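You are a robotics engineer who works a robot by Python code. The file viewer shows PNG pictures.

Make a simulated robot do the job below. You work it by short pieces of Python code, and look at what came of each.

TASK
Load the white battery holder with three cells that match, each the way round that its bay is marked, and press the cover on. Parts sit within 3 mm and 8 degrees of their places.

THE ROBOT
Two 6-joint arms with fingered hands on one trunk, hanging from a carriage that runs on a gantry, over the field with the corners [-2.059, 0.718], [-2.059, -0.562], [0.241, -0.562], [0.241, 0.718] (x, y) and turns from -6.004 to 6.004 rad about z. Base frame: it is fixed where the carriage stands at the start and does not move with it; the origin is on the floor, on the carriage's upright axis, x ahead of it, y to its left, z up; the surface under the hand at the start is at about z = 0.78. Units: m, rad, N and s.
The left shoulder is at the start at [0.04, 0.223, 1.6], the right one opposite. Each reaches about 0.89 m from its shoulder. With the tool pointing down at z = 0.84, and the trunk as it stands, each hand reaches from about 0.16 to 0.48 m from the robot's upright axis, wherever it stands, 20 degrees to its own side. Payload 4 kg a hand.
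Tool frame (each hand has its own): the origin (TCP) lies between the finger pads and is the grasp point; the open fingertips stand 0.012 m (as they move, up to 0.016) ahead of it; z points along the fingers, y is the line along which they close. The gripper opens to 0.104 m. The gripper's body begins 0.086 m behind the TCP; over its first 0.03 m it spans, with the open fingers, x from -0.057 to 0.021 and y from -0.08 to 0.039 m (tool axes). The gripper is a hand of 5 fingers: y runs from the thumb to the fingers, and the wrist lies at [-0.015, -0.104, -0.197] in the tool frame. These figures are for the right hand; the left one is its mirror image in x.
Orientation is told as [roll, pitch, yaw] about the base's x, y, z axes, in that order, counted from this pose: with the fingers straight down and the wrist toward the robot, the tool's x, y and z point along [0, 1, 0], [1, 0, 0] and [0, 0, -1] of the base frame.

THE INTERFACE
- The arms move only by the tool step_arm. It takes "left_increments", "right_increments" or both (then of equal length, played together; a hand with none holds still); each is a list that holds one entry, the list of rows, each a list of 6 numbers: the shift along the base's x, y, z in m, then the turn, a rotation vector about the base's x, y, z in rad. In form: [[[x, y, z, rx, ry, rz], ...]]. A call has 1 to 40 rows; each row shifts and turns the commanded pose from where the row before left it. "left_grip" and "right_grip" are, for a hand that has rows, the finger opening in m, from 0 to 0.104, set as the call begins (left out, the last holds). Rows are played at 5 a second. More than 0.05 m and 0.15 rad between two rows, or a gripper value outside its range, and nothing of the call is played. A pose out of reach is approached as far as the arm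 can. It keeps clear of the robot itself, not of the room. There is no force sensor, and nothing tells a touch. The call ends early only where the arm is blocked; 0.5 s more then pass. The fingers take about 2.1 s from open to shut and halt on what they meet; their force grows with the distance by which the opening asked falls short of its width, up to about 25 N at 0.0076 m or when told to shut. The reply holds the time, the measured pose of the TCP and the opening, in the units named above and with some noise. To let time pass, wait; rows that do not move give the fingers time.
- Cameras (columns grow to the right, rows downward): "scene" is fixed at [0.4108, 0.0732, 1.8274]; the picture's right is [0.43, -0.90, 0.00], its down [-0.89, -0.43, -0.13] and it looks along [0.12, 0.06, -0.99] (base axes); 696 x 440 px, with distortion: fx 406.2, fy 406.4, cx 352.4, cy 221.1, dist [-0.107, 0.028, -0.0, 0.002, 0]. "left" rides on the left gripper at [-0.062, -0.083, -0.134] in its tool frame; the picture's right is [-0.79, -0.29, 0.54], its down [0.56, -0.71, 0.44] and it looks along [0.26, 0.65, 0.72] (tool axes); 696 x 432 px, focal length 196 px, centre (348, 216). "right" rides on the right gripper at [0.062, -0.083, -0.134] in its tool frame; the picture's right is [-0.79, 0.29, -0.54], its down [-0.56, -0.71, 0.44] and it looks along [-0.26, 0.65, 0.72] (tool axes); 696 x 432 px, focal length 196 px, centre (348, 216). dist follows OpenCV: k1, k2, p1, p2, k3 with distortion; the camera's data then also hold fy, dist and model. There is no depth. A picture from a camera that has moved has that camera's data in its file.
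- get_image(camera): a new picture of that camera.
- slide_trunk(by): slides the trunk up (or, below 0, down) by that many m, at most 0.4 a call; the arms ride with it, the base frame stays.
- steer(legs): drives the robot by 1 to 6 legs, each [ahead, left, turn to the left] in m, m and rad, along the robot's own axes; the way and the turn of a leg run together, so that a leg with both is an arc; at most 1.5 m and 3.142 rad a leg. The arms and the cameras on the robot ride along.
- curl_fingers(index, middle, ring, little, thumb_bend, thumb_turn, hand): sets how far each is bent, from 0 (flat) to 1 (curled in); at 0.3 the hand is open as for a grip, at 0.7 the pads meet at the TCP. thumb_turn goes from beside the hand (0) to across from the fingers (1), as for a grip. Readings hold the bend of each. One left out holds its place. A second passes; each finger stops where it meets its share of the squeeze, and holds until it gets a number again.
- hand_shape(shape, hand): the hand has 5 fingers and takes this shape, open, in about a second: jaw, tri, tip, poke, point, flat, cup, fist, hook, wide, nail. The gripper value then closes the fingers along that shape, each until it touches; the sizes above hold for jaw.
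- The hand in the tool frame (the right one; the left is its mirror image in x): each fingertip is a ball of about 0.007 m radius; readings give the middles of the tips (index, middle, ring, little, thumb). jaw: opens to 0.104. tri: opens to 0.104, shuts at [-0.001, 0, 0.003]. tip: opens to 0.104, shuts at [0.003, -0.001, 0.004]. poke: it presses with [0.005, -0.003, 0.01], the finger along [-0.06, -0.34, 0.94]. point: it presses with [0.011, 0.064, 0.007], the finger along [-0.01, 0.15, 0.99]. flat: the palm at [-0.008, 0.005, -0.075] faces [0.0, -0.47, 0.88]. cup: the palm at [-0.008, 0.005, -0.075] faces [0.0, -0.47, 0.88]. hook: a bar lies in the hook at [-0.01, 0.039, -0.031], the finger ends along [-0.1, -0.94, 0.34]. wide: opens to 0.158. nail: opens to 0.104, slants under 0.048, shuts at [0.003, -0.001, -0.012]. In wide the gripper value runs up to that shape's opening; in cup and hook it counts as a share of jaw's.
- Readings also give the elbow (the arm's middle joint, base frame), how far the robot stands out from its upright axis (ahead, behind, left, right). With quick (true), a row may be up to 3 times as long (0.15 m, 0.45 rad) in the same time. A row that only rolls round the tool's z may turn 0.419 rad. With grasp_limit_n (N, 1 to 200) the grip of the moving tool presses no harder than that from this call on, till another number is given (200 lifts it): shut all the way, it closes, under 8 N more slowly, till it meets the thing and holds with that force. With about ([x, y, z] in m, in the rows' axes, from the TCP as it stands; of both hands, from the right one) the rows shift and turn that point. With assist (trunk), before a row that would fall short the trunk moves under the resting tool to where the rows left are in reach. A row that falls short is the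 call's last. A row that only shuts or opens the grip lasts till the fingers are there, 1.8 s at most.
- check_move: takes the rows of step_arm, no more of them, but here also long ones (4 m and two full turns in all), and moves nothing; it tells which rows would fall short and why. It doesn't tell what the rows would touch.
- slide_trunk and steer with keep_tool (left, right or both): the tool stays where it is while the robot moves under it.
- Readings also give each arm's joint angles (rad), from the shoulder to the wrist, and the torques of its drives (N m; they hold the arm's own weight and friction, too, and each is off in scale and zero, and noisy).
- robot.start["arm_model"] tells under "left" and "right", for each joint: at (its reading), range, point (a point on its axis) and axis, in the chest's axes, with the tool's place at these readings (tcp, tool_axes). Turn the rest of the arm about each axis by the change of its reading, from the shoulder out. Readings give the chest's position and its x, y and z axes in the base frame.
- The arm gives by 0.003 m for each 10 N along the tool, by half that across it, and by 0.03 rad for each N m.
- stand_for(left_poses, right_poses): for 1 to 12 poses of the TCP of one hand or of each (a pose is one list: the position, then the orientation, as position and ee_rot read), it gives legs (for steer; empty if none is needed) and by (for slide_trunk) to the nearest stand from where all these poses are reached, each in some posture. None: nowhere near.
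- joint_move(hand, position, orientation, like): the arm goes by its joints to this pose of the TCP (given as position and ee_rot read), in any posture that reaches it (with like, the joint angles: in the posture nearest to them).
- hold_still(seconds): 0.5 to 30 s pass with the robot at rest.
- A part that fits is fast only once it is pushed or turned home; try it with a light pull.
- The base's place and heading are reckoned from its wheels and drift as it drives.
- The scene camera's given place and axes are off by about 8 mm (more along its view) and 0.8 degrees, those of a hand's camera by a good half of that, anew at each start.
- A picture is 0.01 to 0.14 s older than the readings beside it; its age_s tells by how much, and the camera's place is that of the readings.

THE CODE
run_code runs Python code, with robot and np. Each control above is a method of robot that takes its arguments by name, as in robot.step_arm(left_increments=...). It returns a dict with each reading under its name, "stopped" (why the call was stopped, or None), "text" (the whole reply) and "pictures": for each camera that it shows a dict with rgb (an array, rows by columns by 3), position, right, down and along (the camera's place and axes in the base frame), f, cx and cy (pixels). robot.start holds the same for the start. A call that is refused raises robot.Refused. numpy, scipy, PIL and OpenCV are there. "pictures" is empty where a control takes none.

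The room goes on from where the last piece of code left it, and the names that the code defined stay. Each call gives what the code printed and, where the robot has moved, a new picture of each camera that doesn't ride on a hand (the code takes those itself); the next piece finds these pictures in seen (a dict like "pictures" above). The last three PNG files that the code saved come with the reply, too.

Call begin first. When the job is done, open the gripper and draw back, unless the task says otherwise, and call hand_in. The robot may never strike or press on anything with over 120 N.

Request:
begin()

```text
The code runs in /workdir/runs/start0.
clock: 0.0
left_position: [0.4706, 0.2968, 1.0262]
left_ee_rot: [0.0, -0.001, 0.0]
left_finger_gap: 0.1036
left_shape: jaw
left_bend: [0.3, 0.3, 0.3, 0.3, 0.3, 0.98]
left_fingertips: [[-0.0104, 0.0584, 0.0032], [0.0103, 0.0596, 0.0043], [0.0306, 0.0587, 0.0], [0.0556, 0.0551, -0.0185], [-0.0008, -0.0583, 0.002]]
left_joint angles: [-0.037, 0.07, 0.0, 1.599, 0.066, -0.916, 0.003]
left_joint torques: [8.2, 2.0, 0.56, 8.53, -0.92, 0.81, 0.08]
left_elbow: [0.0595, 0.2467, 1.2563]
right_position: [0.6054, -0.1443, 1.0442]
right_ee_rot: [0.0, 0.0, 0.0]
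right_finger_gap: 0.1037
right_shape: jaw
right_bend: [0.3, 0.3, 0.3, 0.3, 0.3, 0.98]
right_fingertips: [[0.0111, 0.0576, 0.0034], [-0.0096, 0.0589, 0.0043], [-0.0307, 0.0592, -0.0005], [-0.0547, 0.0554, -0.0178], [-0.0006, -0.0586, 0.0025]]
right_joint angles: [0.382, -0.241, 0.0, 1.059, -0.321, -0.815, 0.161]
right_joint torques: [14.5, -3.83, -0.66, 6.19, -0.92, 0.72, 0.12]
right_elbow: [0.1946, -0.1412, 1.3001]
trunk travel left (down, up): [-0.773, 0.027]
robot x, y, heading: [0.0005, 0.0004, 0.0]
stands out: [0.681, 0.094, 0.358, 0.29]
chest position: [-0.0003, 0.0001, 1.6006]
chest axes: [[1.0, 0.0, 0.0], [0.0, 1.0, 0.0], [0.0, 0.0, 1.0]]
at 0 s; pictures: scene
```

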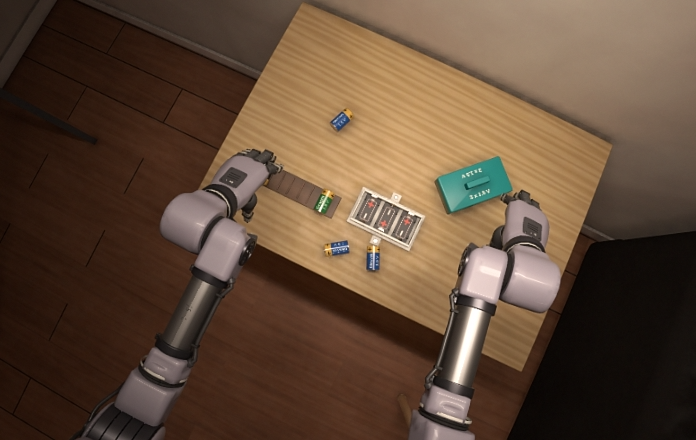

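```python
from PIL import Image
import cv2, json
print(robot.start.keys())
s=robot.start['pictures']['scene']
print({k:v for k,v in s.items() if k!='rgb'})
def save(rgb,name,box=None,sc=1):
    im=Image.fromarray(np.asarray(rgb).astype(np.uint8))
    if box: im=im.crop(box)
    if sc!=1: im=im.resize((int(im.width*sc),int(im.height*sc)),Image.LANCZOS)
    im.save(name)
save(s['rgb'],'a.png',(250,90,540,290),4)
for c in ['left','right']:
    r=robot.get_image(camera=c)
    p=r['pictures'][c]
    print({k:v for k,v in p.items() if k!='rgb'})
    save(p['rgb'],c+'.png',None,2)
print(robot.start['arm_model'])
```

```text
dict_keys(['stopped', 'text', 'clock', 'left_position', 'left_ee_rot', 'left_finger_gap', 'left_shape', 'left_bend', 'left_fingertips', 'left_joint angles', 'left_joint torques', 'left_elbow', 'right_position', 'right_ee_rot', 'right_finger_gap', 'right_shape', 'right_bend', 'right_fingertips', 'right_joint angles', 'right_joint torques', 'right_elbow', 'trunk travel left (down, up)', 'robot x, y, heading', 'stands out', 'chest position', 'chest axes', 'pictures', 'arm_model'])
{'position': array([0.4108, 0.0732, 1.8274]), 'right': array([ 0.4322, -0.9018,  0.    ]), 'down': array([-0.8938, -0.4283, -0.133 ]), 'along': array([ 0.1199,  0.0575, -0.9911]), 'f': 406.2, 'cx': 352.4, 'cy': 221.1, 'fy': 406.4, 'dist': array([-0.107,  0.028, -0.   ,  0.002,  0.   ]), 'model': 'radial', 'age_s': 0.044}
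{'position': array([0.3864, 0.2342, 1.1592]), 'right': array([-0.2878, -0.7888, -0.5431]), 'down': array([-0.7066,  0.5577, -0.4356]), 'along': array([ 0.6464,  0.2584, -0.7178]), 'f': 196.0, 'cx': 348.0, 'cy': 216.0, 'age_s': 0.041}
{'position': array([ 0.5222, -0.083 ,  1.1797]), 'right': array([ 0.2893, -0.7885,  0.5427]), 'down': array([-0.7061, -0.5586, -0.4353]), 'along': array([ 0.6463, -0.2572, -0.7184]), 'f': 196.0, 'cx': 348.0, 'cy': 216.0, 'age_s': 0.03}
{'left': {'at': [-0.03648, 0.06912, 0.0, 1.59855, 0.06702, -0.91577, 0.00349], 'range': [[-1.15192, 2.96706], [-0.40143, 2.56563], [0.0, 0.0], [0.03491, 2.51327], [-2.86234, 2.86234], [-2.00713, 2.00713], [-3.00197, 3.00197]], 'point': [[0.04, 0.1523, 0.0], [0.04, 0.223, 0.0], [0.0362, 0.2301, -0.1029], [0.0577, 0.2467, -0.3442], [0.1563, 0.2486, -0.3752], [0.3664, 0.3108, -0.377], [0.3995, 0.3108, -0.4209]], 'axis': [[0.0, -1.0, 0.0], [0.9993, 0.0, -0.0365], [0.0, 0.0, 0.0], [-0.0025, -0.9976, -0.069], [-1.0, 0.0019, 0.0088], [-0.0019, -1.0, -0.0021], [-0.6021, -0.0005, 0.7984]], 'slides': [False, False, False, False, False, False, False], 'tcp': [0.471, 0.2959, -0.5742], 'tool_axes': [[-0.0008, 1.0, 0.0], [1.0, 0.0008, 0.0004], [0.0004, 0.0, -1.0]]}, 'right': {'at': [0.3817, -0.24068, 0.0, 1.06029, -0.32166, -0.81489, 0.16074], 'range': [[-1.15192, 2.96706], [-0.40143, 2.56563], [0.0, 0.0], [0.03491, 2.51327], [-2.86234, 2.86234], [-2.00713, 2.00713], [-3.00197, 3.00197]], 'point': [[0.04, -0.1524, 0.0], [0.04, -0.223, 0.0], [0.0773, -0.1984, -0.093], [0.1926, -0.141, -0.2989], [0.2859, -0.1232, -0.3396], [0.5011, -0.1605, -0.3578], [0.5342, -0.1605, -0.4018]], 'axis': [[0.0, -1.0, 0.0], [-0.9281, 0.0, -0.3725], [0.0, 0.0, 0.0], [0.0887, -0.9712, -0.2211], [0.9865, 0.1164, -0.1155], [0.1278, -0.9871, 0.0963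], [0.6019, 0.0, -0.7986]], 'slides': [False, False, False, False, False, False, False], 'tcp': [0.6055, -0.1455, -0.5551], 'tool_axes': [[0.0, 1.0, 0.0], [1.0, 0.0, 0.0001], [0.0001, 0.0, -1.0]]}}
at 0 s; pictures: a.png, left.png, right.png
```

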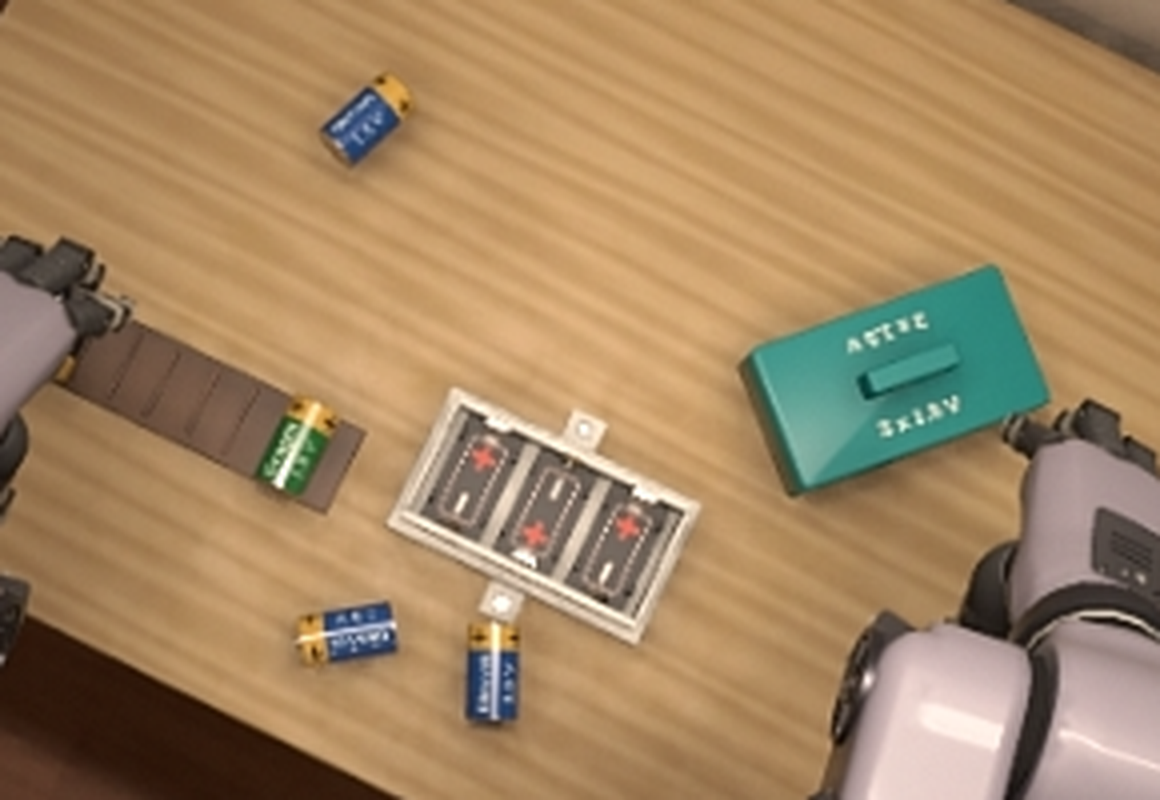

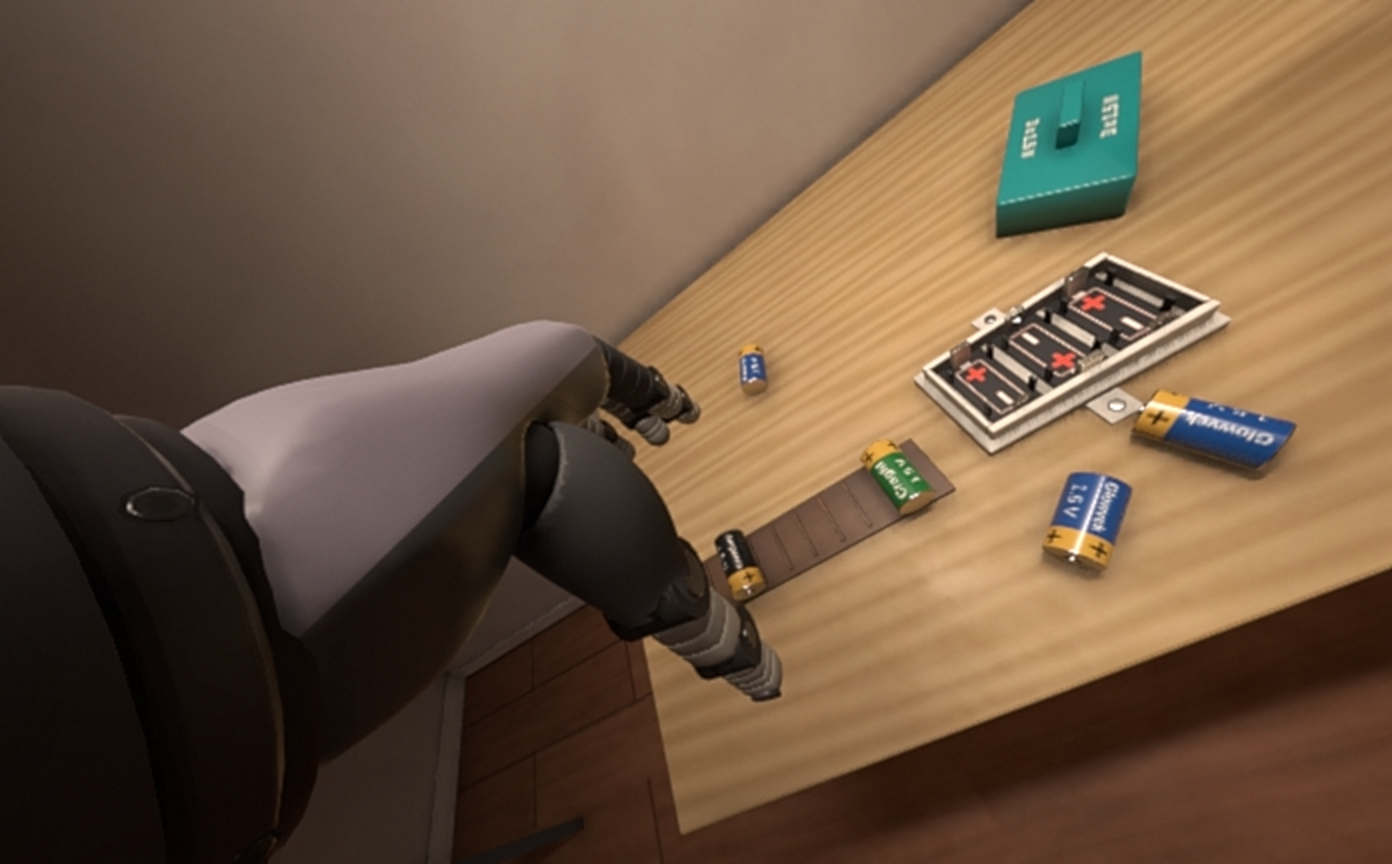

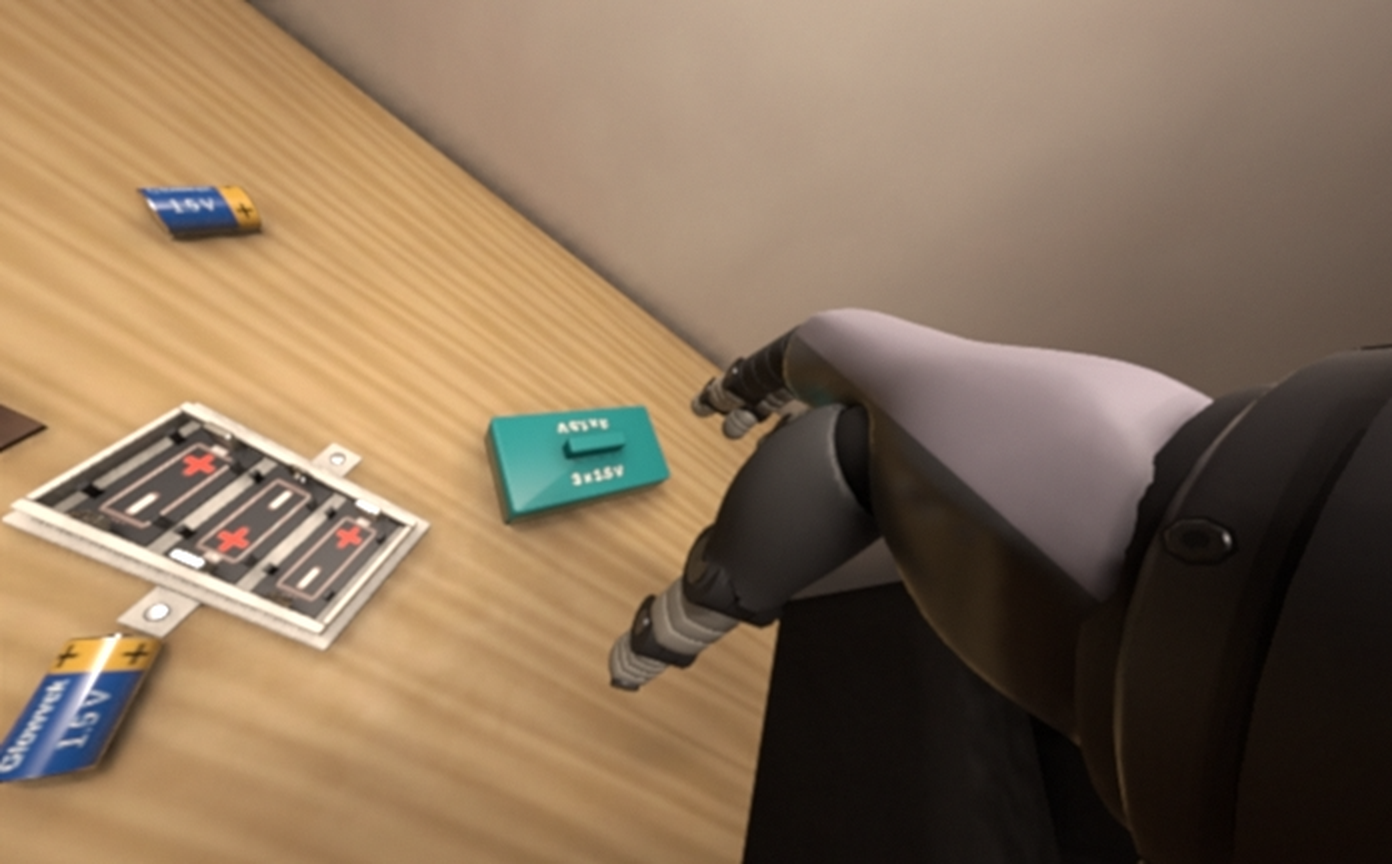

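```python
from scipy.spatial.transform import Rotation as Rot
def ray(p,u,v):
    fx=p['f']; fy=p.get('fy',fx)
    if 'dist' in p:
        K=np.array([[fx,0,p['cx']],[0,fy,p['cy']],[0,0,1]])
        x,y=cv2.undistortPoints(np.array([[[u,v]]],float),K,np.array(p['dist'],float))[0,0]
    else: x,y=(u-p['cx'])/fx,(v-p['cy'])/fy
    d=np.array(p['right'])*x+np.array(p['down'])*y+np.array(p['along'])
    return np.array(p['position'],float),d/np.linalg.norm(d)
def onz(p,u,v,z):
    o,d=ray(p,u,v); return o+d*(z-o[2])/d[2]
def proj(p,X):
    X=np.atleast_2d(X)-p['position']
    x=X@p['right'];y=X@p['down'];z=X@p['along']
    x=x/z;y=y/z
    if 'dist' in p:
        k1,k2,p1,p2,k3=p['dist'];r2=x*x+y*y;f=1+k1*r2+k2*r2*r2+k3*r2**3
        x,y=x*f+2*p1*x*y+p2*(r2+2*x*x),y*f+p1*(r2+2*y*y)+2*p2*x*y
    return np.c_[p['cx']+p['f']*x,p['cy']+p.get('fy',p['f'])*y]
def tri(obs):
    A=np.zeros((3,3));b=np.zeros(3)
    for p,u,v in obs:
        o,d=ray(p,u,v);M=np.eye(3)-np.outer(d,d);A+=M;b+=M@o
    X=np.linalg.solve(A,b)
    return X,[np.round(proj(p,X)[0]-[u,v],1) for p,u,v in obs]
np.set_printoptions(precision=4,suppress=True,linewidth=160)
L0=robot.get_image(camera='left')['pictures']['left'];R0=robot.get_image(camera='right')['pictures']['right'];S0=s
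def sp(x,y): return (S0,250+x/4-.5+.125,90+y/4-.5+.125)
def lp(x,y): return (L0,x/2-.25,y/2-.25)
def rp(x,y): return (R0,x/2-.25,y/2-.25)
print('near screw',tri([sp(501,602),lp(1116,405),rp(157,611)]))
print('far screw',tri([sp(584,429),lp(990,320),rp(338,459)]))
print('plus L',tri([sp(485,457),lp(976,375),rp(199,464)]))
print('plus M',tri([sp(535,535),lp(1063,360),rp(232,540)]))
print('plus R',tri([sp(628,526),lp(1093,303),rp(349,537)]))
print('cover corner',tri([sp(754,354),lp(997,207),rp(490,418)]))
print('cover corner',tri([sp(997,264),lp(1017,92),rp(645,406)]))
print('cover corner',tri([sp(1051,399),lp(1141,52),rp(670,475)]))
print('cover corner',tri([sp(805,490),lp(1137,176),rp(511,512)]))
for n,a in dict(far=(367,118),green=(297,445),b1=(347,633),b2=(493,672)).items():
    print(n,onz(*sp(*a),0.797))
```

```text
near screw (array([0.5074, 0.0545, 0.7872]), [array([0.4, 4.4]), array([-7.1, -1.8]), array([ 0.4, -2.8])])
far screw (array([0.6331, 0.0536, 0.7817]), [array([0.3, 4.6]), array([-5.5, -0.2]), array([ 2. , -1.9])])
plus L (array([0.5855, 0.1039, 0.794 ]), [array([0.1, 4.8]), array([-6., -1.]), array([ 3. , -2.1])])
plus M (array([0.5541, 0.0537, 0.7969]), [array([0.1, 4.5]), array([-6.1, -1.1]), array([ 1.7, -2.8])])
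plus R (array([0.5849, 0.0031, 0.795 ]), [array([-0.2,  4.6]), array([-6.4, -0.9]), array([ 1.8, -2.3])])
cover corner (array([ 0.7175, -0.0203,  0.8162]), [array([-0.9,  4. ]), array([-5.3,  0.2]), array([ 2.8, -0.5])])
cover corner (array([ 0.8435, -0.1419,  0.8143]), [array([-0.2,  4.1]), array([-5.3,  2.1]), array([ 2. , -0.8])])
cover corner (array([ 0.7766, -0.2074,  0.8133]), [array([-0.6,  3.9]), array([-7.2,  1.9]), array([ 1.7, -0.2])])
cover corner (array([ 0.6493, -0.0843,  0.8209]), [array([-1. ,  4.3]), array([-7.1,  0.1]), array([ 2.4, -1.1])])
far [0.7701 0.2782 0.797 ]
green [0.5511 0.2221 0.797 ]
b1 [0.456  0.1401 0.797 ]
b2 [0.4738 0.046  0.797 ]
at 0 s; pictures: none, as the robot has not moved
```

```python
from scipy.optimize import least_squares
AM=robot.start['arm_model']
R0T=np.array([[0,1,0],[1,0,0],[0,0,-1.]]).T
def Rof(rpy): return Rot.from_euler('xyz',rpy).as_matrix()@R0T
def rpyof(R): return Rot.from_matrix(R@R0T.T).as_euler('xyz')
def fk(h,q,pts=False):
    m=AM[h];R=np.eye(3);t=np.zeros(3);P=[]
    for i in range(7):
        a=np.array(m['axis'][i]);pt=np.array(m['point'][i])
        P.append(R@pt+t)
        if not a.any(): continue
        Ri=Rot.from_rotvec(a/np.linalg.norm(a)*(q[i]-m['at'][i])).as_matrix()
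        t=t+R@(pt-Ri@pt);R=R@Ri
    out=R@np.array(m['tcp'])+t,R@np.array(m['tool_axes']).T
    return (out+(np.array(P),)) if pts else out
idx=[0,1,3,4,5,6]
def ik(h,pos,R,stand,q0=None):
    x,y,th,z=stand;Rc=Rot.from_euler('z',th).as_matrix()
    pc=Rc.T@(np.array(pos)-[x,y,z]);Rr=Rc.T@R
    rg=np.array(AM[h]['range'])[idx]
    q0=np.array(AM[h]['at'] if q0 is None else q0)
    def f(v):
        q=np.zeros(7);q[idx]=v;p,Q=fk(h,q)
        return np.r_[p-pc,0.2*Rot.from_matrix(Q@Rr.T).as_rotvec()]
    r=least_squares(f,np.clip(q0[idx],rg[:,0]+1e-3,rg[:,1]-1e-3),bounds=(rg[:,0],rg[:,1]),max_nfev=60)
    q=np.zeros(7);q[idx]=r.x
    return q,np.linalg.norm(r.fun),min((r.x-rg[:,0]).min(),(rg[:,1]-r.x).min())
D=np.radians
poses=[([0.57,0.054,0.81],90),([0.57,0.104,0.81],90),([0.57,0.003,0.9],90),([0.77,0.278,0.8],70),([0.456,0.14,0.8],34),([0.474,0.046,0.8],116),([0.745,-0.113,0.84],45)]
import time
t=time.time()
for stand in [(0,0,0,1.6),(0.2,0,0,1.5),(0.2,0,0,1.4),(0.24,0,0.5,1.45),(0.24,-0.1,0.6,1.4),(0.24,-0.2,0.8,1.4)]:
    print(stand)
    for p,yaw in poses:
        q,e,m=ik('right',p,Rof([0,0,D(yaw)]),stand)
        print('  ',p,yaw,np.round(q,2),round(e,3),round(m,2))
print(time.time()-t)
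print(robot.stand_for(right_poses=[p+[0,0,D(y)] for p,y in poses])['text'])
```

```text
(0, 0, 0, 1.6)
   [0.57, 0.054, 0.81] 90 [ 0.6  -0.31  0.    0.27  0.57 -0.55 -1.84] 0.136 0.09
   [0.57, 0.104, 0.81] 90 [ 0.6  -0.37  0.    0.26  0.54 -0.51 -1.8 ] 0.148 0.03
   [0.57, 0.003, 0.9] 90 [ 0.71 -0.26  0.    0.27  0.56 -0.76 -1.76] 0.07 0.14
   [0.77, 0.278, 0.8] 70 [ 0.71 -0.4   0.    0.25  1.05 -0.3  -1.92] 0.324 0.0
   [0.456, 0.14, 0.8] 34 [ 0.45 -0.38  0.    0.23  1.77  0.03 -2.31] 0.086 0.02
   [0.474, 0.046, 0.8] 116 [ 0.54 -0.33  0.    0.25  0.43 -0.75 -2.14] 0.11 0.07
   [0.745, -0.113, 0.84] 45 [ 0.72 -0.12  0.    0.27  0.73 -0.31 -1.32] 0.172 0.24
(0.2, 0, 0, 1.5)
   [0.57, 0.054, 0.81] 90 [ 0.2  -0.4   0.    0.89  0.29 -1.08 -1.63] 0.002 0.0
   [0.57, 0.104, 0.81] 90 [ 0.66 -0.4   0.    0.03  0.61 -0.69 -1.81] 0.018 0.0
   [0.57, 0.003, 0.9] 90 [ 0.05 -0.4   0.    1.43  0.27 -1.48 -1.58] 0.006 0.0
   [0.77, 0.278, 0.8] 70 [ 0.69 -0.4   0.    0.15  1.29 -0.43 -2.11] 0.167 0.0
   [0.456, 0.14, 0.8] 34 [-0.12 -0.4   0.    0.73  2.32 -0.12 -3.  ] 0.066 0.0
   [0.474, 0.046, 0.8] 116 [ 0.09 -0.4   0.    0.95  0.26 -1.33 -2.03] 0.016 0.0
   [0.745, -0.113, 0.84] 45 [ 0.43 -0.14  0.    0.79  0.44 -0.78 -1.01] 0.0 0.27
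(0.2, 0, 0, 1.4)
   [0.57, 0.054, 0.81] 90 [ 0.11 -0.4   0.    1.32  0.38 -1.47 -1.56] 0.036 0.0
   [0.57, 0.104, 0.81] 90 [ 0.21 -0.4   0.    1.13  0.48 -1.4  -1.58] 0.06 0.0
   [0.57, 0.003, 0.9] 90 [ 0.06 -0.4   0.    1.72  0.37 -1.8  -1.46] 0.032 0.0
   [0.77, 0.278, 0.8] 70 [ 0.83 -0.4   0.    0.08  1.23 -0.56 -1.94] 0.137 0.0
   [0.456, 0.14, 0.8] 34 [-0.4  -0.4   0.    1.49  0.94 -0.79 -1.49] 0.131 0.0
   [0.474, 0.046, 0.8] 116 [-0.02 -0.4   0.    1.4   0.37 -1.72 -1.95] 0.051 0.0
   [0.745, -0.113, 0.84] 45 [ 0.3  -0.18  0.    1.3   0.29 -1.14 -0.83] 0.0 0.22
(0.24, 0, 0.5, 1.45)
   [0.57, 0.054, 0.81] 90 [-0.26 -0.19  0.    1.69  0.43 -1.18 -1.26] 0.0 0.21
   [0.57, 0.104, 0.81] 90 [-0.19 -0.3   0.    1.6   0.32 -1.15 -1.26] 0.0 0.1
   [0.57, 0.003, 0.9] 90 [-0.38 -0.1   0.    2.08  0.49 -1.41 -1.13] 0.0 0.31
   [0.77, 0.278, 0.8] 70 [ 0.73 -0.29  0.    0.23  0.31 -0.41 -0.83] 0.017 0.11
   [0.456, 0.14, 0.8] 34 [-0.51 -0.4   0.    1.56  0.57 -0.43 -0.92] 0.084 0.0
   [0.474, 0.046, 0.8] 116 [-0.36 -0.29  0.    1.71  0.38 -1.39 -1.7 ] 0.0 0.11
   [0.745, -0.113, 0.84] 45 [-0.24  0.3   0.    1.67  0.5  -0.81 -0.35] 0.0 0.7
(0.24, -0.1, 0.6, 1.4)
   [0.57, 0.054, 0.81] 90 [-0.19 -0.38  0.    1.74  0.2  -1.23 -1.15] 0.0 0.02
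   [0.57, 0.104, 0.81] 90 [-0.08 -0.4   0.    1.6   0.22 -1.2  -1.13] 0.014 0.0
   [0.57, 0.003, 0.9] 90 [-0.27 -0.39  0.    2.12  0.2  -1.53 -1.11] 0.0 0.01
   [0.77, 0.278, 0.8] 70 [ 0.82 -0.33  0.    0.19  0.09 -0.39 -0.51] 0.026 0.07
   [0.456, 0.14, 0.8] 34 [-0.38 -0.4   0.    1.55  0.63 -0.55 -0.82] 0.133 0.0
   [0.474, 0.046, 0.8] 116 [-0.26 -0.4   0.    1.74  0.34 -1.46 -1.57] 0.021 0.0
   [0.745, -0.113, 0.84] 45 [-0.21  0.15  0.    1.83  0.26 -0.97 -0.18] 0.0 0.55
(0.24, -0.2, 0.8, 1.4)
   [0.57, 0.054, 0.81] 90 [-0.09 -0.38  0.    1.62  0.12 -1.09 -0.92] 0.0 0.02
   [0.57, 0.104, 0.81] 90 [ 0.04 -0.4   0.    1.45  0.11 -1.05 -0.88] 0.007 0.0
   [0.57, 0.003, 0.9] 90 [-0.19 -0.4   0.    2.02  0.13 -1.41 -0.93] 0.004 0.0
   [0.77, 0.278, 0.8] 70 [ 0.85 -0.26  0.    0.18 -0.01 -0.32 -0.28] 0.054 0.14
   [0.456, 0.14, 0.8] 34 [-0.04 -0.4   0.    1.27  0.11 -0.66 -0.09] 0.139 0.0
   [0.474, 0.046, 0.8] 116 [-0.13 -0.4   0.    1.6   0.31 -1.32 -1.37] 0.022 0.0
   [0.745, -0.113, 0.84] 45 [-0.21  0.1   0.    1.8   0.07 -0.95  0.05] 0.0 0.5
2.576488971710205
legs: [[0.225, 0.225, 0.0], [0.0, 0.0, 0.262]]
by: -0.3
at 0 s; pictures: scene
```

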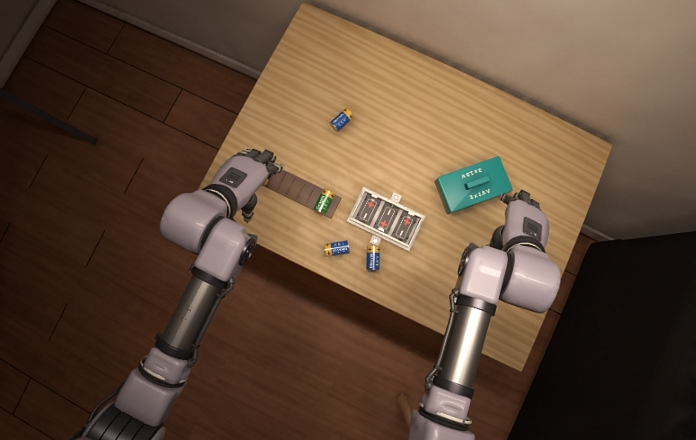

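```python
def test(h,stand,poses,v=False):
    ms=[]
    for p,yaw in poses:
        q,e,m=ik(h,p,Rof([0,0,D(yaw)]),stand,q0=[0,0,0,1.5,0,-1,0])
        if v: print('  ',p,yaw,np.round(q,2),round(e,3),round(m,2))
        ms.append(m if e<1e-3 else -e*5)
    return np.round(ms,2)
for stand in [(0.225,0.225,0.26,1.3),(0.225,0.225,0.26,1.4),(0.2,0.3,0.0,1.4),(0.2,0.3,0.0,1.33),(0.2,0.22,0.26,1.35),(0.2,0.15,0.35,1.35),(0.23,0.35,0.0,1.35),(0.15,0.15,0.25,1.35)]:
    print(stand,test('right',stand,poses))
posesL=[([0.57,0.054,0.81],-90),([0.57,0.104,0.81],-90),([0.57,0.003,0.9],-90),([0.77,0.278,0.8],-110),([0.456,0.14,0.8],-146),([0.474,0.046,0.8],-64),([0.745,-0.113,0.84],-135)]
for stand in [(0.2,0.0,-0.26,1.35),(0.2,-0.1,0,1.4),(0.2,0,0.0,1.4),(0.2,0.1,-0.5,1.4)]:
    print(stand,test('left',stand,posesL))
```

```text
(0.225, 0.225, 0.26, 1.3) [ 0.31  0.31 -0.03  0.17 -0.11  0.21  0.68]
(0.225, 0.225, 0.26, 1.4) [0.63 0.53 0.36 0.22 0.02 0.43 0.98]
(0.2, 0.3, 0.0, 1.4) [0.41 0.39 0.33 0.16 0.21 0.19 0.83]
(0.2, 0.3, 0.0, 1.33) [0.29 0.23 0.3  0.12 0.13 0.06 0.71]
(0.2, 0.22, 0.26, 1.35) [ 0.52  0.47  0.29  0.21 -0.04  0.34  0.9 ]
(0.2, 0.15, 0.35, 1.35) [ 0.48  0.4   0.2   0.18 -0.2   0.3   0.75]
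(0.23, 0.35, 0.0, 1.35) [0.41 0.34 0.51 0.2  0.29 0.22 0.76]
(0.15, 0.15, 0.25, 1.35) [ 0.43  0.33  0.36  0.16 -0.18  0.17  0.87]
(0.2, 0.0, -0.26, 1.35) [ 0.32  0.45  0.06  0.33 -0.09  0.04 -0.02]
(0.2, -0.1, 0, 1.4) [ 0.36  0.39  0.14 -0.29 -0.08  0.3  -0.18]
(0.2, 0, 0.0, 1.4) [ 0.09  0.22 -0.14 -0.2  -0.04 -0.05 -0.32]
(0.2, 0.1, -0.5, 1.4) [ 0.27  0.42  0.05  0.53  0.15 -0.05 -0.09]
at 0 s; pictures: none, as the robot has not moved
```

```python
ST={'r':robot.start}
CMD={}
def upd(r):
    ST['r']=r
    if r.get('stopped'): print('STOPPED',r['stopped'])
    return r
def pose(h,r=None):
    r=r or ST['r']; return np.array(r[h+'_position'],float),Rof(r[h+'_ee_rot'])
def rows_to(p0,Ra,p1,Rb,step=0.03,rstep=0.12):
    dp=np.array(p1)-p0;rv=Rot.from_matrix(Rb@Ra.T).as_rotvec()
    n=int(max(1,np.ceil(np.linalg.norm(dp)/step),np.ceil(np.linalg.norm(rv)/rstep)))
    return [list(map(float,np.r_[dp/n,rv/n]))]*n
def show(h='right'):
    r=ST['r'];print(h,'pos',np.array(r[h+'_position']),'rpy',np.round(np.degrees(r[h+'_ee_rot']),1),'gap',r[h+'_finger_gap'],'q',np.round(r[h+'_joint angles'],2),'chest',r['chest position'])
def go(h,p=None,R=None,step=0.03,rstep=0.12,grip=None,base=None,**kw):
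    p0,Ra=base if base is not None else pose(h)
    p=p0 if p is None else np.array(p,float);R=Ra if R is None else R
    rows=rows_to(p0,Ra,p,R,step,rstep)
    for i in range(0,len(rows),40):
        a={h+'_increments':[rows[i:i+40]]}
        if grip is not None:a[h+'_grip']=grip
        r=upd(robot.step_arm(**a,**kw))
        if r['stopped']: break
    CMD[h]=(p,R)
    return r
def pic(c):
    r=upd(robot.get_image(camera=c));p=dict(r['pictures'][c]);p['cam']=c
    if c!='scene':p['tp'],p['tR']=pose(c,r)
    return p
r=go('right',[0.45,-0.15,1.02]);print(r['text']);print(r['pictures'].keys())
r=go('left',[0.40,0.30,1.02]);show('left')
```

```text
clock: 0.5
left_position: [0.4704, 0.2969, 1.0261]
left_ee_rot: [0.0, -0.001, 0.0]
left_finger_gap: 0.1036
left_shape: jaw
left_bend: [0.3, 0.3, 0.3, 0.3, 0.3, 0.98]
left_fingertips: [[-0.0104, 0.0584, 0.0032], [0.0103, 0.0596, 0.0043], [0.0306, 0.0587, 0.0], [0.0556, 0.0551, -0.0185], [-0.0008, -0.0583, 0.002]]
left_joint angles: [-0.037, 0.07, 0.0, 1.599, 0.066, -0.916, 0.003]
left_joint torques: [8.12, 1.9, 0.36, 8.4, -0.89, 0.76, 0.04]
left_elbow: [0.0595, 0.2467, 1.2563]
right_position: [0.6054, -0.1456, 1.0448]
right_ee_rot: [0.0, 0.0, 0.0]
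right_finger_gap: 0.1037
right_shape: jaw
right_bend: [0.3, 0.3, 0.3, 0.3, 0.3, 0.98]
right_fingertips: [[0.0111, 0.0576, 0.0034], [-0.0096, 0.0589, 0.0043], [-0.0307, 0.0592, -0.0005], [-0.0547, 0.0554, -0.0178], [-0.0006, -0.0586, 0.0025]]
right_joint angles: [0.379, -0.241, 0.0, 1.066, -0.321, -0.817, 0.159]
right_joint torques: [14.03, -3.6, -0.69, 6.34, -0.91, 0.76, 0.09]
right_elbow: [0.1915, -0.1409, 1.3014]
right hand out of reach, approached as far as the arm can: row 1 (row 1: the arm would meet the robot's body; short by 0.025 m and 0.0 rad)
right joints allow a turn about the tool's z of: [0.0, -1.222]
trunk travel left (down, up): [-0.773, 0.027]
robot x, y, heading: [0.0005, 0.0004, 0.0]
stands out: [0.681, 0.094, 0.358, 0.29]
chest position: [-0.0004, 0.0001, 1.6006]
chest axes: [[1.0, 0.0, -0.0001], [0.0, 1.0, 0.0], [0.0001, 0.0, 1.0]]
dict_keys([])
left pos [0.4015 0.2993 1.0198] rpy [ 0.  -0.2  0. ] gap 0.1038 q [-0.24  0.09  0.    1.77  0.07 -0.88  0.02] chest [-0.0001, 0.0001, 1.6006]
at 1 s; pictures: scene
```

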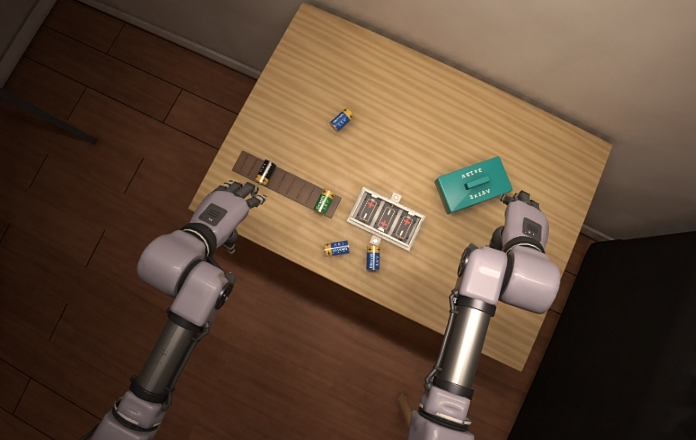

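```python
KNOWN=('clock','left_','right_','trunk travel','robot x','stands out','chest ')
def upd(r):
    if 'right_position' in r: ST['r']=r
    if r.get('stopped'): print('STOPPED',r['stopped'])
    for l in r['text'].split('\n'):
        if not l.startswith(KNOWN) and ('reach' in l or 'block' in l or 'short' in l or 'bump' in l or 'back' in l): print('!!',l)
    return r
def chk(h,targets):
    p0,Ra=pose(h);rows=[]
    for p,R in targets:
        rows.append(list(map(float,np.r_[np.array(p)-p0,Rot.from_matrix(R@Ra.T).as_rotvec()])));p0,Ra=np.array(p),R
    print(robot.check_move(**{h+'_increments':[rows]})['text'])
chk('right',[([0.58,-0.22,1.04],Rof([0,0,0])),([0.45,-0.25,1.04],Rof([0,0,0]))])
r=go('right',[0.58,-0.22,1.04]);show()
r=go('right',[0.45,-0.25,1.04]);show()
print(r.keys())
```

```text
every row is in reach
right fingertips at the last pose, as now bent (base frame): [[0.507, -0.24, 1.038], [0.508, -0.261, 1.037], [0.508, -0.282, 1.041], [0.504, -0.306, 1.059], [0.39, -0.251, 1.039]]
right pos [ 0.5779 -0.2213  1.0417] rpy [0. 0. 0.] gap 0.1037 q [ 0.28 -0.11  0.    1.25 -0.13 -0.88  0.04] chest [-0.0003, 0.0001, 1.6006]
right pos [ 0.45   -0.2505  1.0404] rpy [-0.1 -0.2  0. ] gap 0.1038 q [-0.1  -0.06  0.    1.71 -0.06 -0.96 -0.01] chest [-0.0002, 0.0001, 1.6006]
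dict_keys(['stopped', 'text', 'clock', 'left_position', 'left_ee_rot', 'left_finger_gap', 'left_shape', 'left_bend', 'left_fingertips', 'left_joint angles', 'left_joint torques', 'left_elbow', 'right_position', 'right_ee_rot', 'right_finger_gap', 'right_shape', 'right_bend', 'right_fingertips', 'right_joint angles', 'right_joint torques', 'right_elbow', "right joints allow a turn about the tool's z of", 'trunk travel left (down, up)', 'robot x, y, heading', 'stands out', 'chest position', 'chest axes', 'pictures'])
at 4 s; pictures: scene
```

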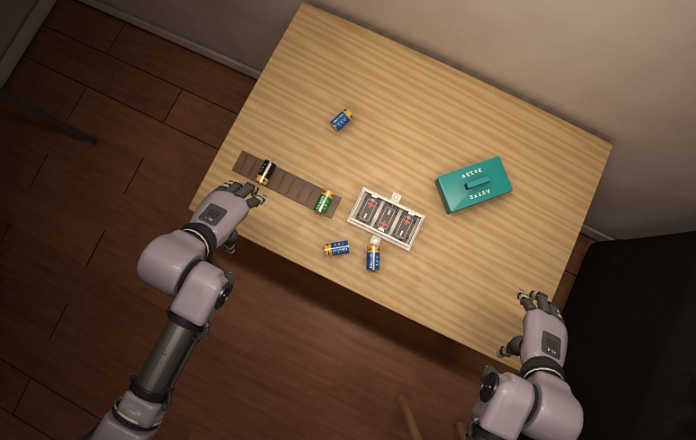

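```python
Sref=seen['scene']
def test2(h,stand,poses):
    out=[]
    for p,yaw in poses:
        q,e,m=ik(h,p,Rof([0,0,D(yaw)]),stand,q0=[0,0,0,1.5,0,-1,0])
        out.append(f"[{q[0]:.2f} {q[1]:.2f} {q[3]:.2f} {q[5]:.2f}{' X' if e>1e-3 else ''}]")
    print(stand,' '.join(out))
for stand in [(0.2,0.3,0.0,1.42),(0.2,0.3,0.2,1.42),(0.2,0.35,0.1,1.42),(0.22,0.35,0.2,1.42),(0.22,0.4,0.0,1.42),(0.22,0.3,0.3,1.42),(0.22,0.25,0.4,1.42)]:
    test2('right',stand,poses)
```

```text
(0.2, 0.3, 0.0, 1.42) [0.03 0.20 1.51 -1.55] [0.02 0.07 1.54 -1.57] [-0.02 0.43 1.78 -1.66] [0.79 -0.23 0.27 -0.82 X] [-0.55 -0.18 1.93 -0.90] [-0.12 0.19 1.63 -1.78] [0.50 0.41 0.84 -1.12]
(0.2, 0.3, 0.2, 1.42) [-0.20 0.44 1.66 -1.33] [-0.18 0.30 1.70 -1.38] [-0.35 0.82 1.91 -1.22] [0.47 -0.08 0.88 -1.04] [-0.68 -0.08 1.97 -0.73] [-0.35 0.41 1.76 -1.54] [0.16 0.66 1.11 -1.00]
(0.2, 0.35, 0.1, 1.42) [-0.08 0.44 1.54 -1.43] [-0.08 0.32 1.60 -1.46] [-0.18 0.75 1.77 -1.40] [0.55 -0.08 0.75 -1.06] [-0.63 0.06 1.96 -0.77] [-0.24 0.44 1.65 -1.63] [0.47 0.58 0.72 -1.10]
(0.22, 0.35, 0.2, 1.42) [-0.29 0.58 1.65 -1.25] [-0.27 0.45 1.72 -1.31] [-0.49 1.03 1.87 -1.04] [0.35 0.00 1.07 -1.13] [-0.77 0.10 1.99 -0.63] [-0.44 0.57 1.75 -1.44] [0.15 0.74 1.01 -1.00]
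(0.22, 0.4, 0.0, 1.42) [0.00 0.44 1.44 -1.51] [-0.02 0.33 1.52 -1.53] [-0.07 0.71 1.65 -1.54] [0.55 -0.08 0.75 -1.12] [-0.62 0.20 1.95 -0.79] [-0.16 0.46 1.56 -1.70] [0.72 0.54 0.36 -1.09 X]
(0.22, 0.3, 0.3, 1.42) [-0.40 0.57 1.77 -1.14] [-0.36 0.41 1.81 -1.22] [-0.67 1.11 2.00 -0.80] [0.30 0.00 1.15 -1.09] [-0.80 -0.06 1.99 -0.60] [-0.53 0.53 1.85 -1.35] [-0.12 0.82 1.28 -0.82]
(0.22, 0.25, 0.4, 1.42) [-0.48 0.53 1.85 -1.06] [-0.42 0.36 1.87 -1.16] [-0.80 1.11 2.11 -0.64] [0.26 -0.00 1.19 -1.05] [-0.81 -0.21 1.98 -0.56] [-0.60 0.45 1.92 -1.29] [-0.34 0.88 1.46 -0.63]
at 4 s; pictures: none, as the robot has not moved
```

```python
r=upd(robot.steer(legs=[[0.21,0.32,0],[0,0,0.18]]));show();print(r['robot x, y, heading'])
r=upd(robot.slide_trunk(by=-0.18,keep_tool='both'));show();show('left')
Rp=pic('right');Lp=pic('left');save(Rp['rgb'],'right.png',None,2);save(Lp['rgb'],'left.png',None,1.5)
```

```text
right pos [0.7017 0.1564 1.0399] rpy [ 0.   0.1 10.8] gap 0.1038 q [-0.1  -0.06  0.    1.71 -0.06 -0.97 -0.01] chest [0.2127, 0.3181, 1.5998]
[0.2129, 0.3175, 0.184]
right pos [0.7013 0.1562 1.0414] rpy [ 0.   0.1 10.8] gap 0.1038 q [ 0.04 -0.11  0.    2.18 -0.09 -1.57 -0.06] chest [0.214, 0.3177, 1.4207]
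left pos [0.5508 0.6865 1.022 ] rpy [ 0.  -0.2 10.6] gap 0.1038 q [-0.18  0.18  0.    2.29  0.12 -1.47  0.12] chest [0.214, 0.3177, 1.4207]
Traceback (most recent call last):
  File "code8", line 3, in <module>
    Rp=pic('right');Lp=pic('left');save(Rp['rgb'],'right.png',None,2);save(Lp['rgb'],'left.png',None,1.5)
  File "code5", line 28, in pic
    if c!='scene':p['tp'],p['tR']=pose(c,r)
                                  ~~~~^^^^^
  File "code5", line 8, in pose
    r=r or ST['r']; return np.array(r[h+'_position'],float),Rof(r[h+'_ee_rot'])
                                    ~^^^^^^^^^^^^^^^
KeyError: 'right_position'
at 11 s; pictures: scene
```

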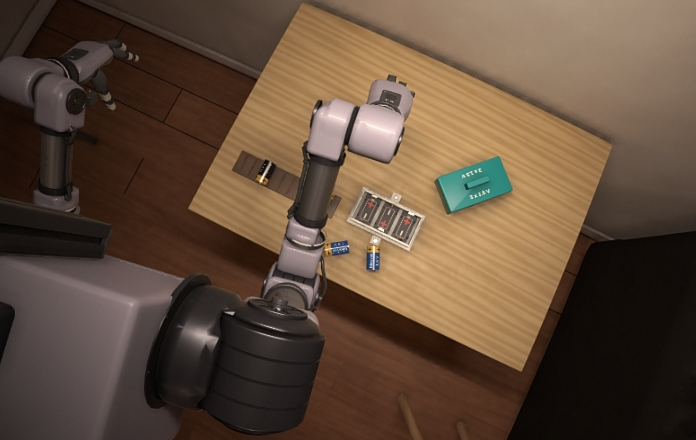

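```python
def pic(c):
    r=robot.get_image(camera=c);p=dict(r['pictures'][c]);p['cam']=c
    if c!='scene':p['tp'],p['tR']=pose(c)
    return p
V=[]
chk('right',[([0.60,0.08,0.98],Rof([0,0,D(50)])),([0.57,0.06,0.92],Rof([0,0,D(90)]))])
V.append(pic('right'))
r=go('right',[0.60,0.08,0.98],Rof([0,0,D(50)]));show();robot.hold_still(seconds=0.5);V.append(pic('right'))
r=go('right',[0.60,0.08,0.92],Rof([0,0,D(90)]));show();robot.hold_still(seconds=0.5);V.append(pic('right'))
save(V[1]['rgb'],'v1.png',None,2);save(V[2]['rgb'],'v2.png',None,2)
```

```text
every row is in reach
right fingertips at the last pose, as now bent (base frame): [[0.559, 0.118, 0.916], [0.58, 0.119, 0.915], [0.601, 0.119, 0.919], [0.625, 0.115, 0.937], [0.57, 0.001, 0.917]]
right pos [0.6012 0.0804 0.9811] rpy [-0.1  0.2 49.8] gap 0.1038 q [-0.46  0.72  0.    2.3   0.78 -1.07 -0.25] chest [0.2141, 0.3178, 1.4207]
right pos [0.599  0.0801 0.9185] rpy [-0.1 -0.4 90.3] gap 0.1038 q [-0.22  0.6   0.    1.98  1.19 -1.43 -1.17] chest [0.214, 0.3178, 1.4207]
at 15 s; pictures: scene, v1.png, v2.png
```

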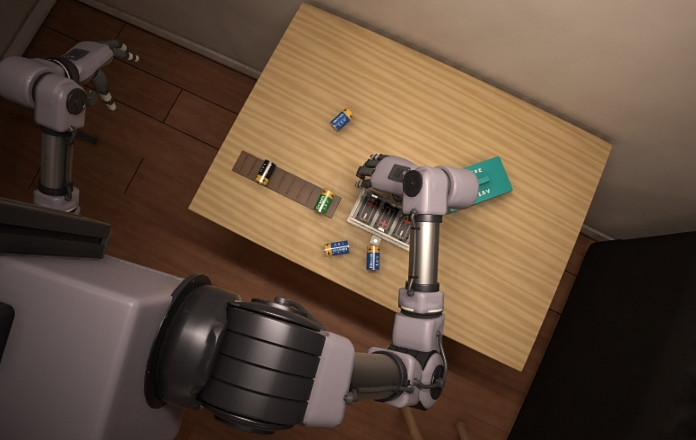

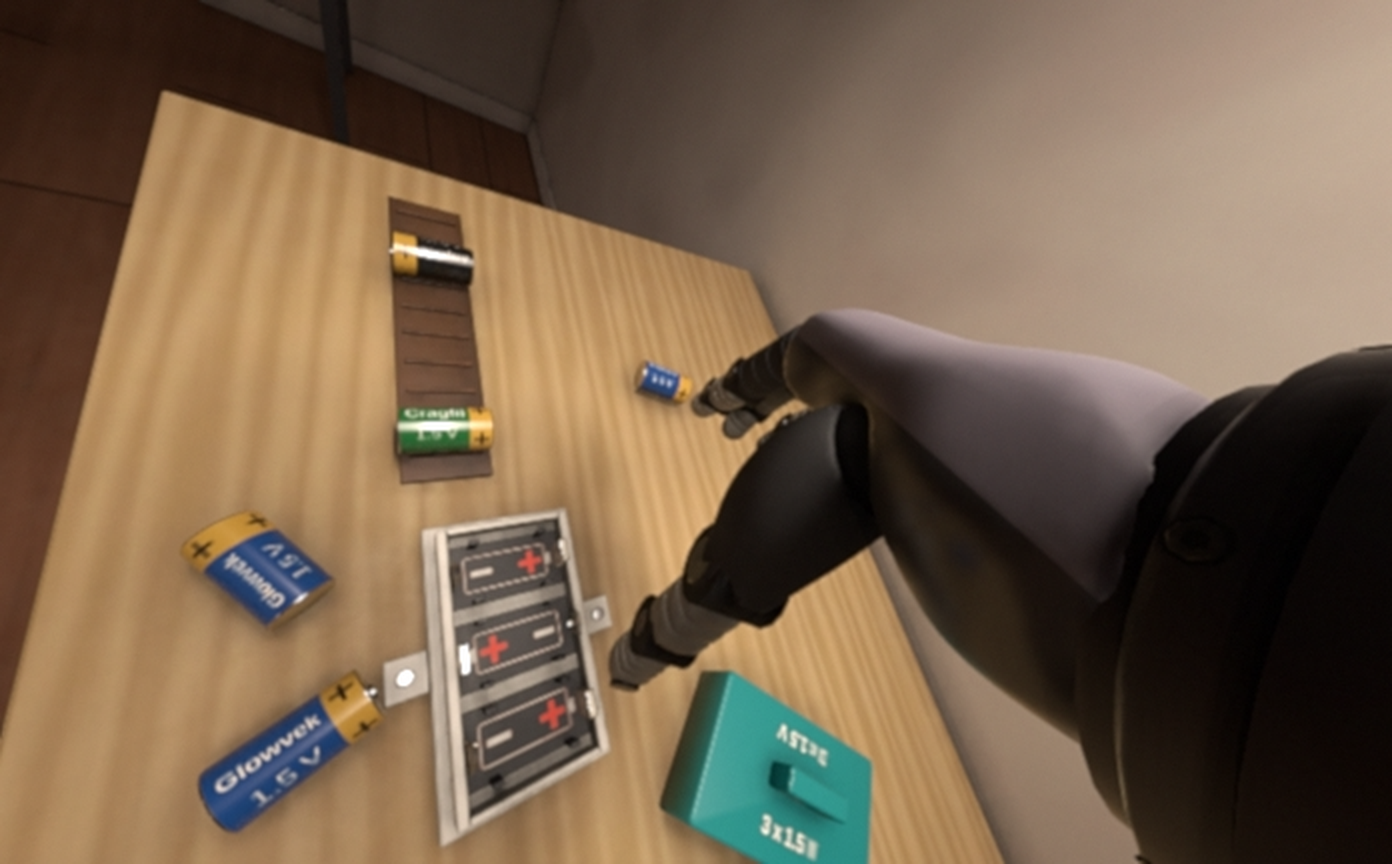

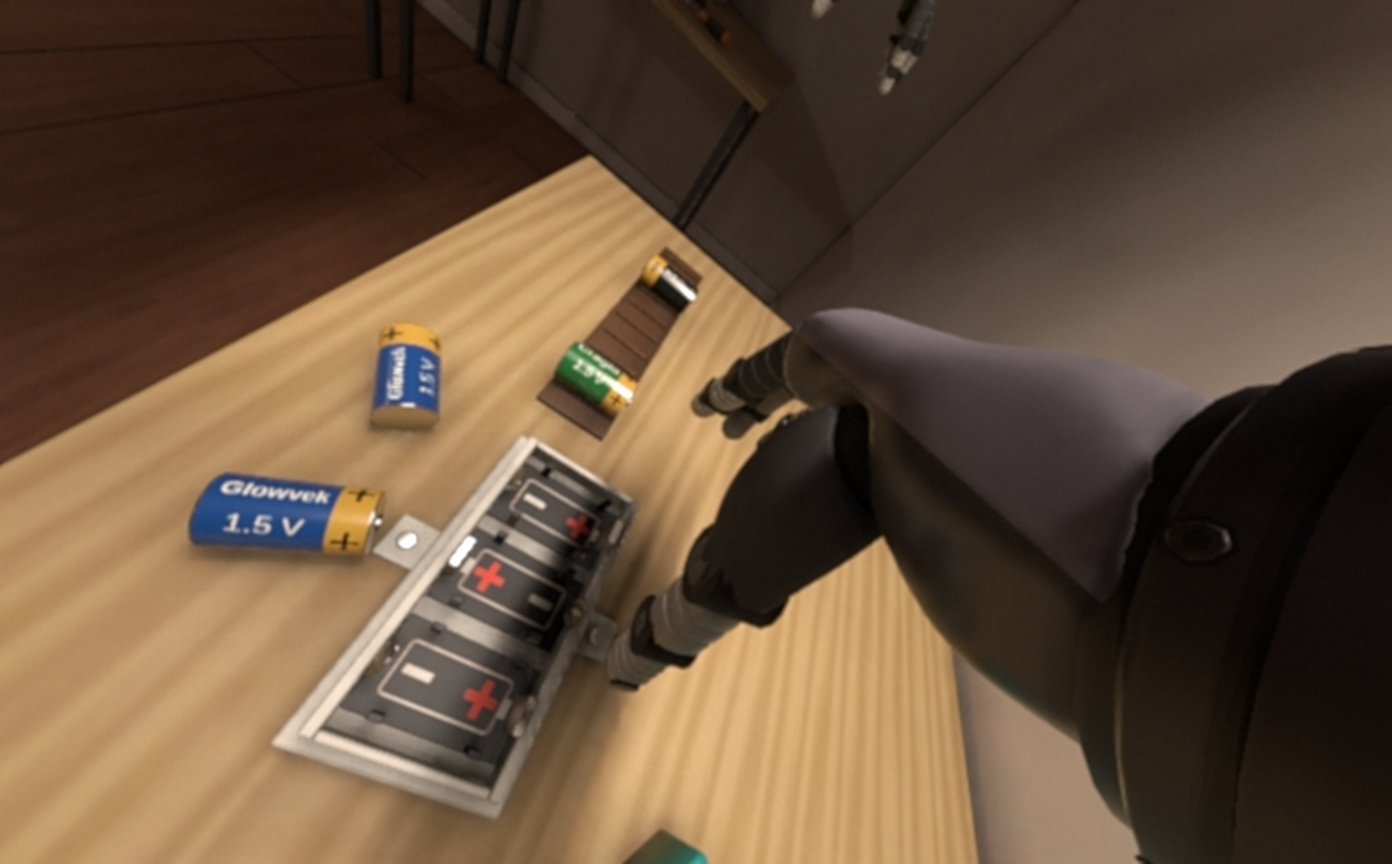

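```python
def snap(h='right',n=3):
    upd(robot.hold_still(seconds=0.5))
    ps=[pic(h) for i in range(n)]
    p=ps[0];p['rgb']=np.mean([np.asarray(q['rgb'],float) for q in ps],0)
    for k in ['position','right','down','along']: p[k]=np.mean([q[k] for q in ps],0)
    p['tips']=np.array(ST['r'][h+'_fingertips'])
    V.append(p);return p
def virt(p,target,size=0.12,W=1200,H=900,up=(0,0,1)):
    a=np.array(target)-p['position'];dist=np.linalg.norm(a);a/=dist
    rt=np.cross(a,up);rt/=np.linalg.norm(rt);dn=np.cross(a,rt)
    f=W*dist/size
    q=dict(position=p['position'],right=rt,down=dn,along=a,f=f,cx=W/2,cy=H/2)
    u,v=np.meshgrid(np.arange(W),np.arange(H))
    X=p['position']+a+((u-W/2)/f)[...,None]*rt+((v-H/2)/f)[...,None]*dn
    uv=proj(p,X.reshape(-1,3)).reshape(H,W,2).astype(np.float32)
    q['rgb']=np.clip(cv2.remap(np.asarray(p['rgb'],np.float32),uv[...,0],uv[...,1],cv2.INTER_CUBIC),0,255)
    return q
def gam(a,g=0.7): return 255*(np.asarray(a)/255.)**g
r=go('right',[0.56,0.10,0.86],Rof([0,0,D(90)]));show();p=snap()
save(gam(virt(p,[0.57,0.054,0.79],0.19,up=(1,0,0))['rgb']),'v1.png')
r=go('right',[0.68,0.11,0.87],Rof([0,0,D(90)]));show();p=snap()
save(gam(virt(p,[0.57,0.054,0.79],0.19,up=(1,0,0))['rgb']),'v2.png')
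save(p['rgb'],'v3.png',None,2)
```

```text
right pos [0.5586 0.0996 0.8589] rpy [-0.1  0.1 90. ] gap 0.1038 q [-0.29  0.43  0.    1.92  1.02 -1.4  -1.29] chest [0.214, 0.3176, 1.4207]
right pos [0.6785 0.1114 0.8721] rpy [ 0.1  0.1 90.1] gap 0.1038 q [ 0.1   0.34  0.    1.59  0.97 -1.55 -1.35] chest [0.2139, 0.3176, 1.4207]
at 18 s; pictures: scene, v1.png, v2.png, v3.png
```

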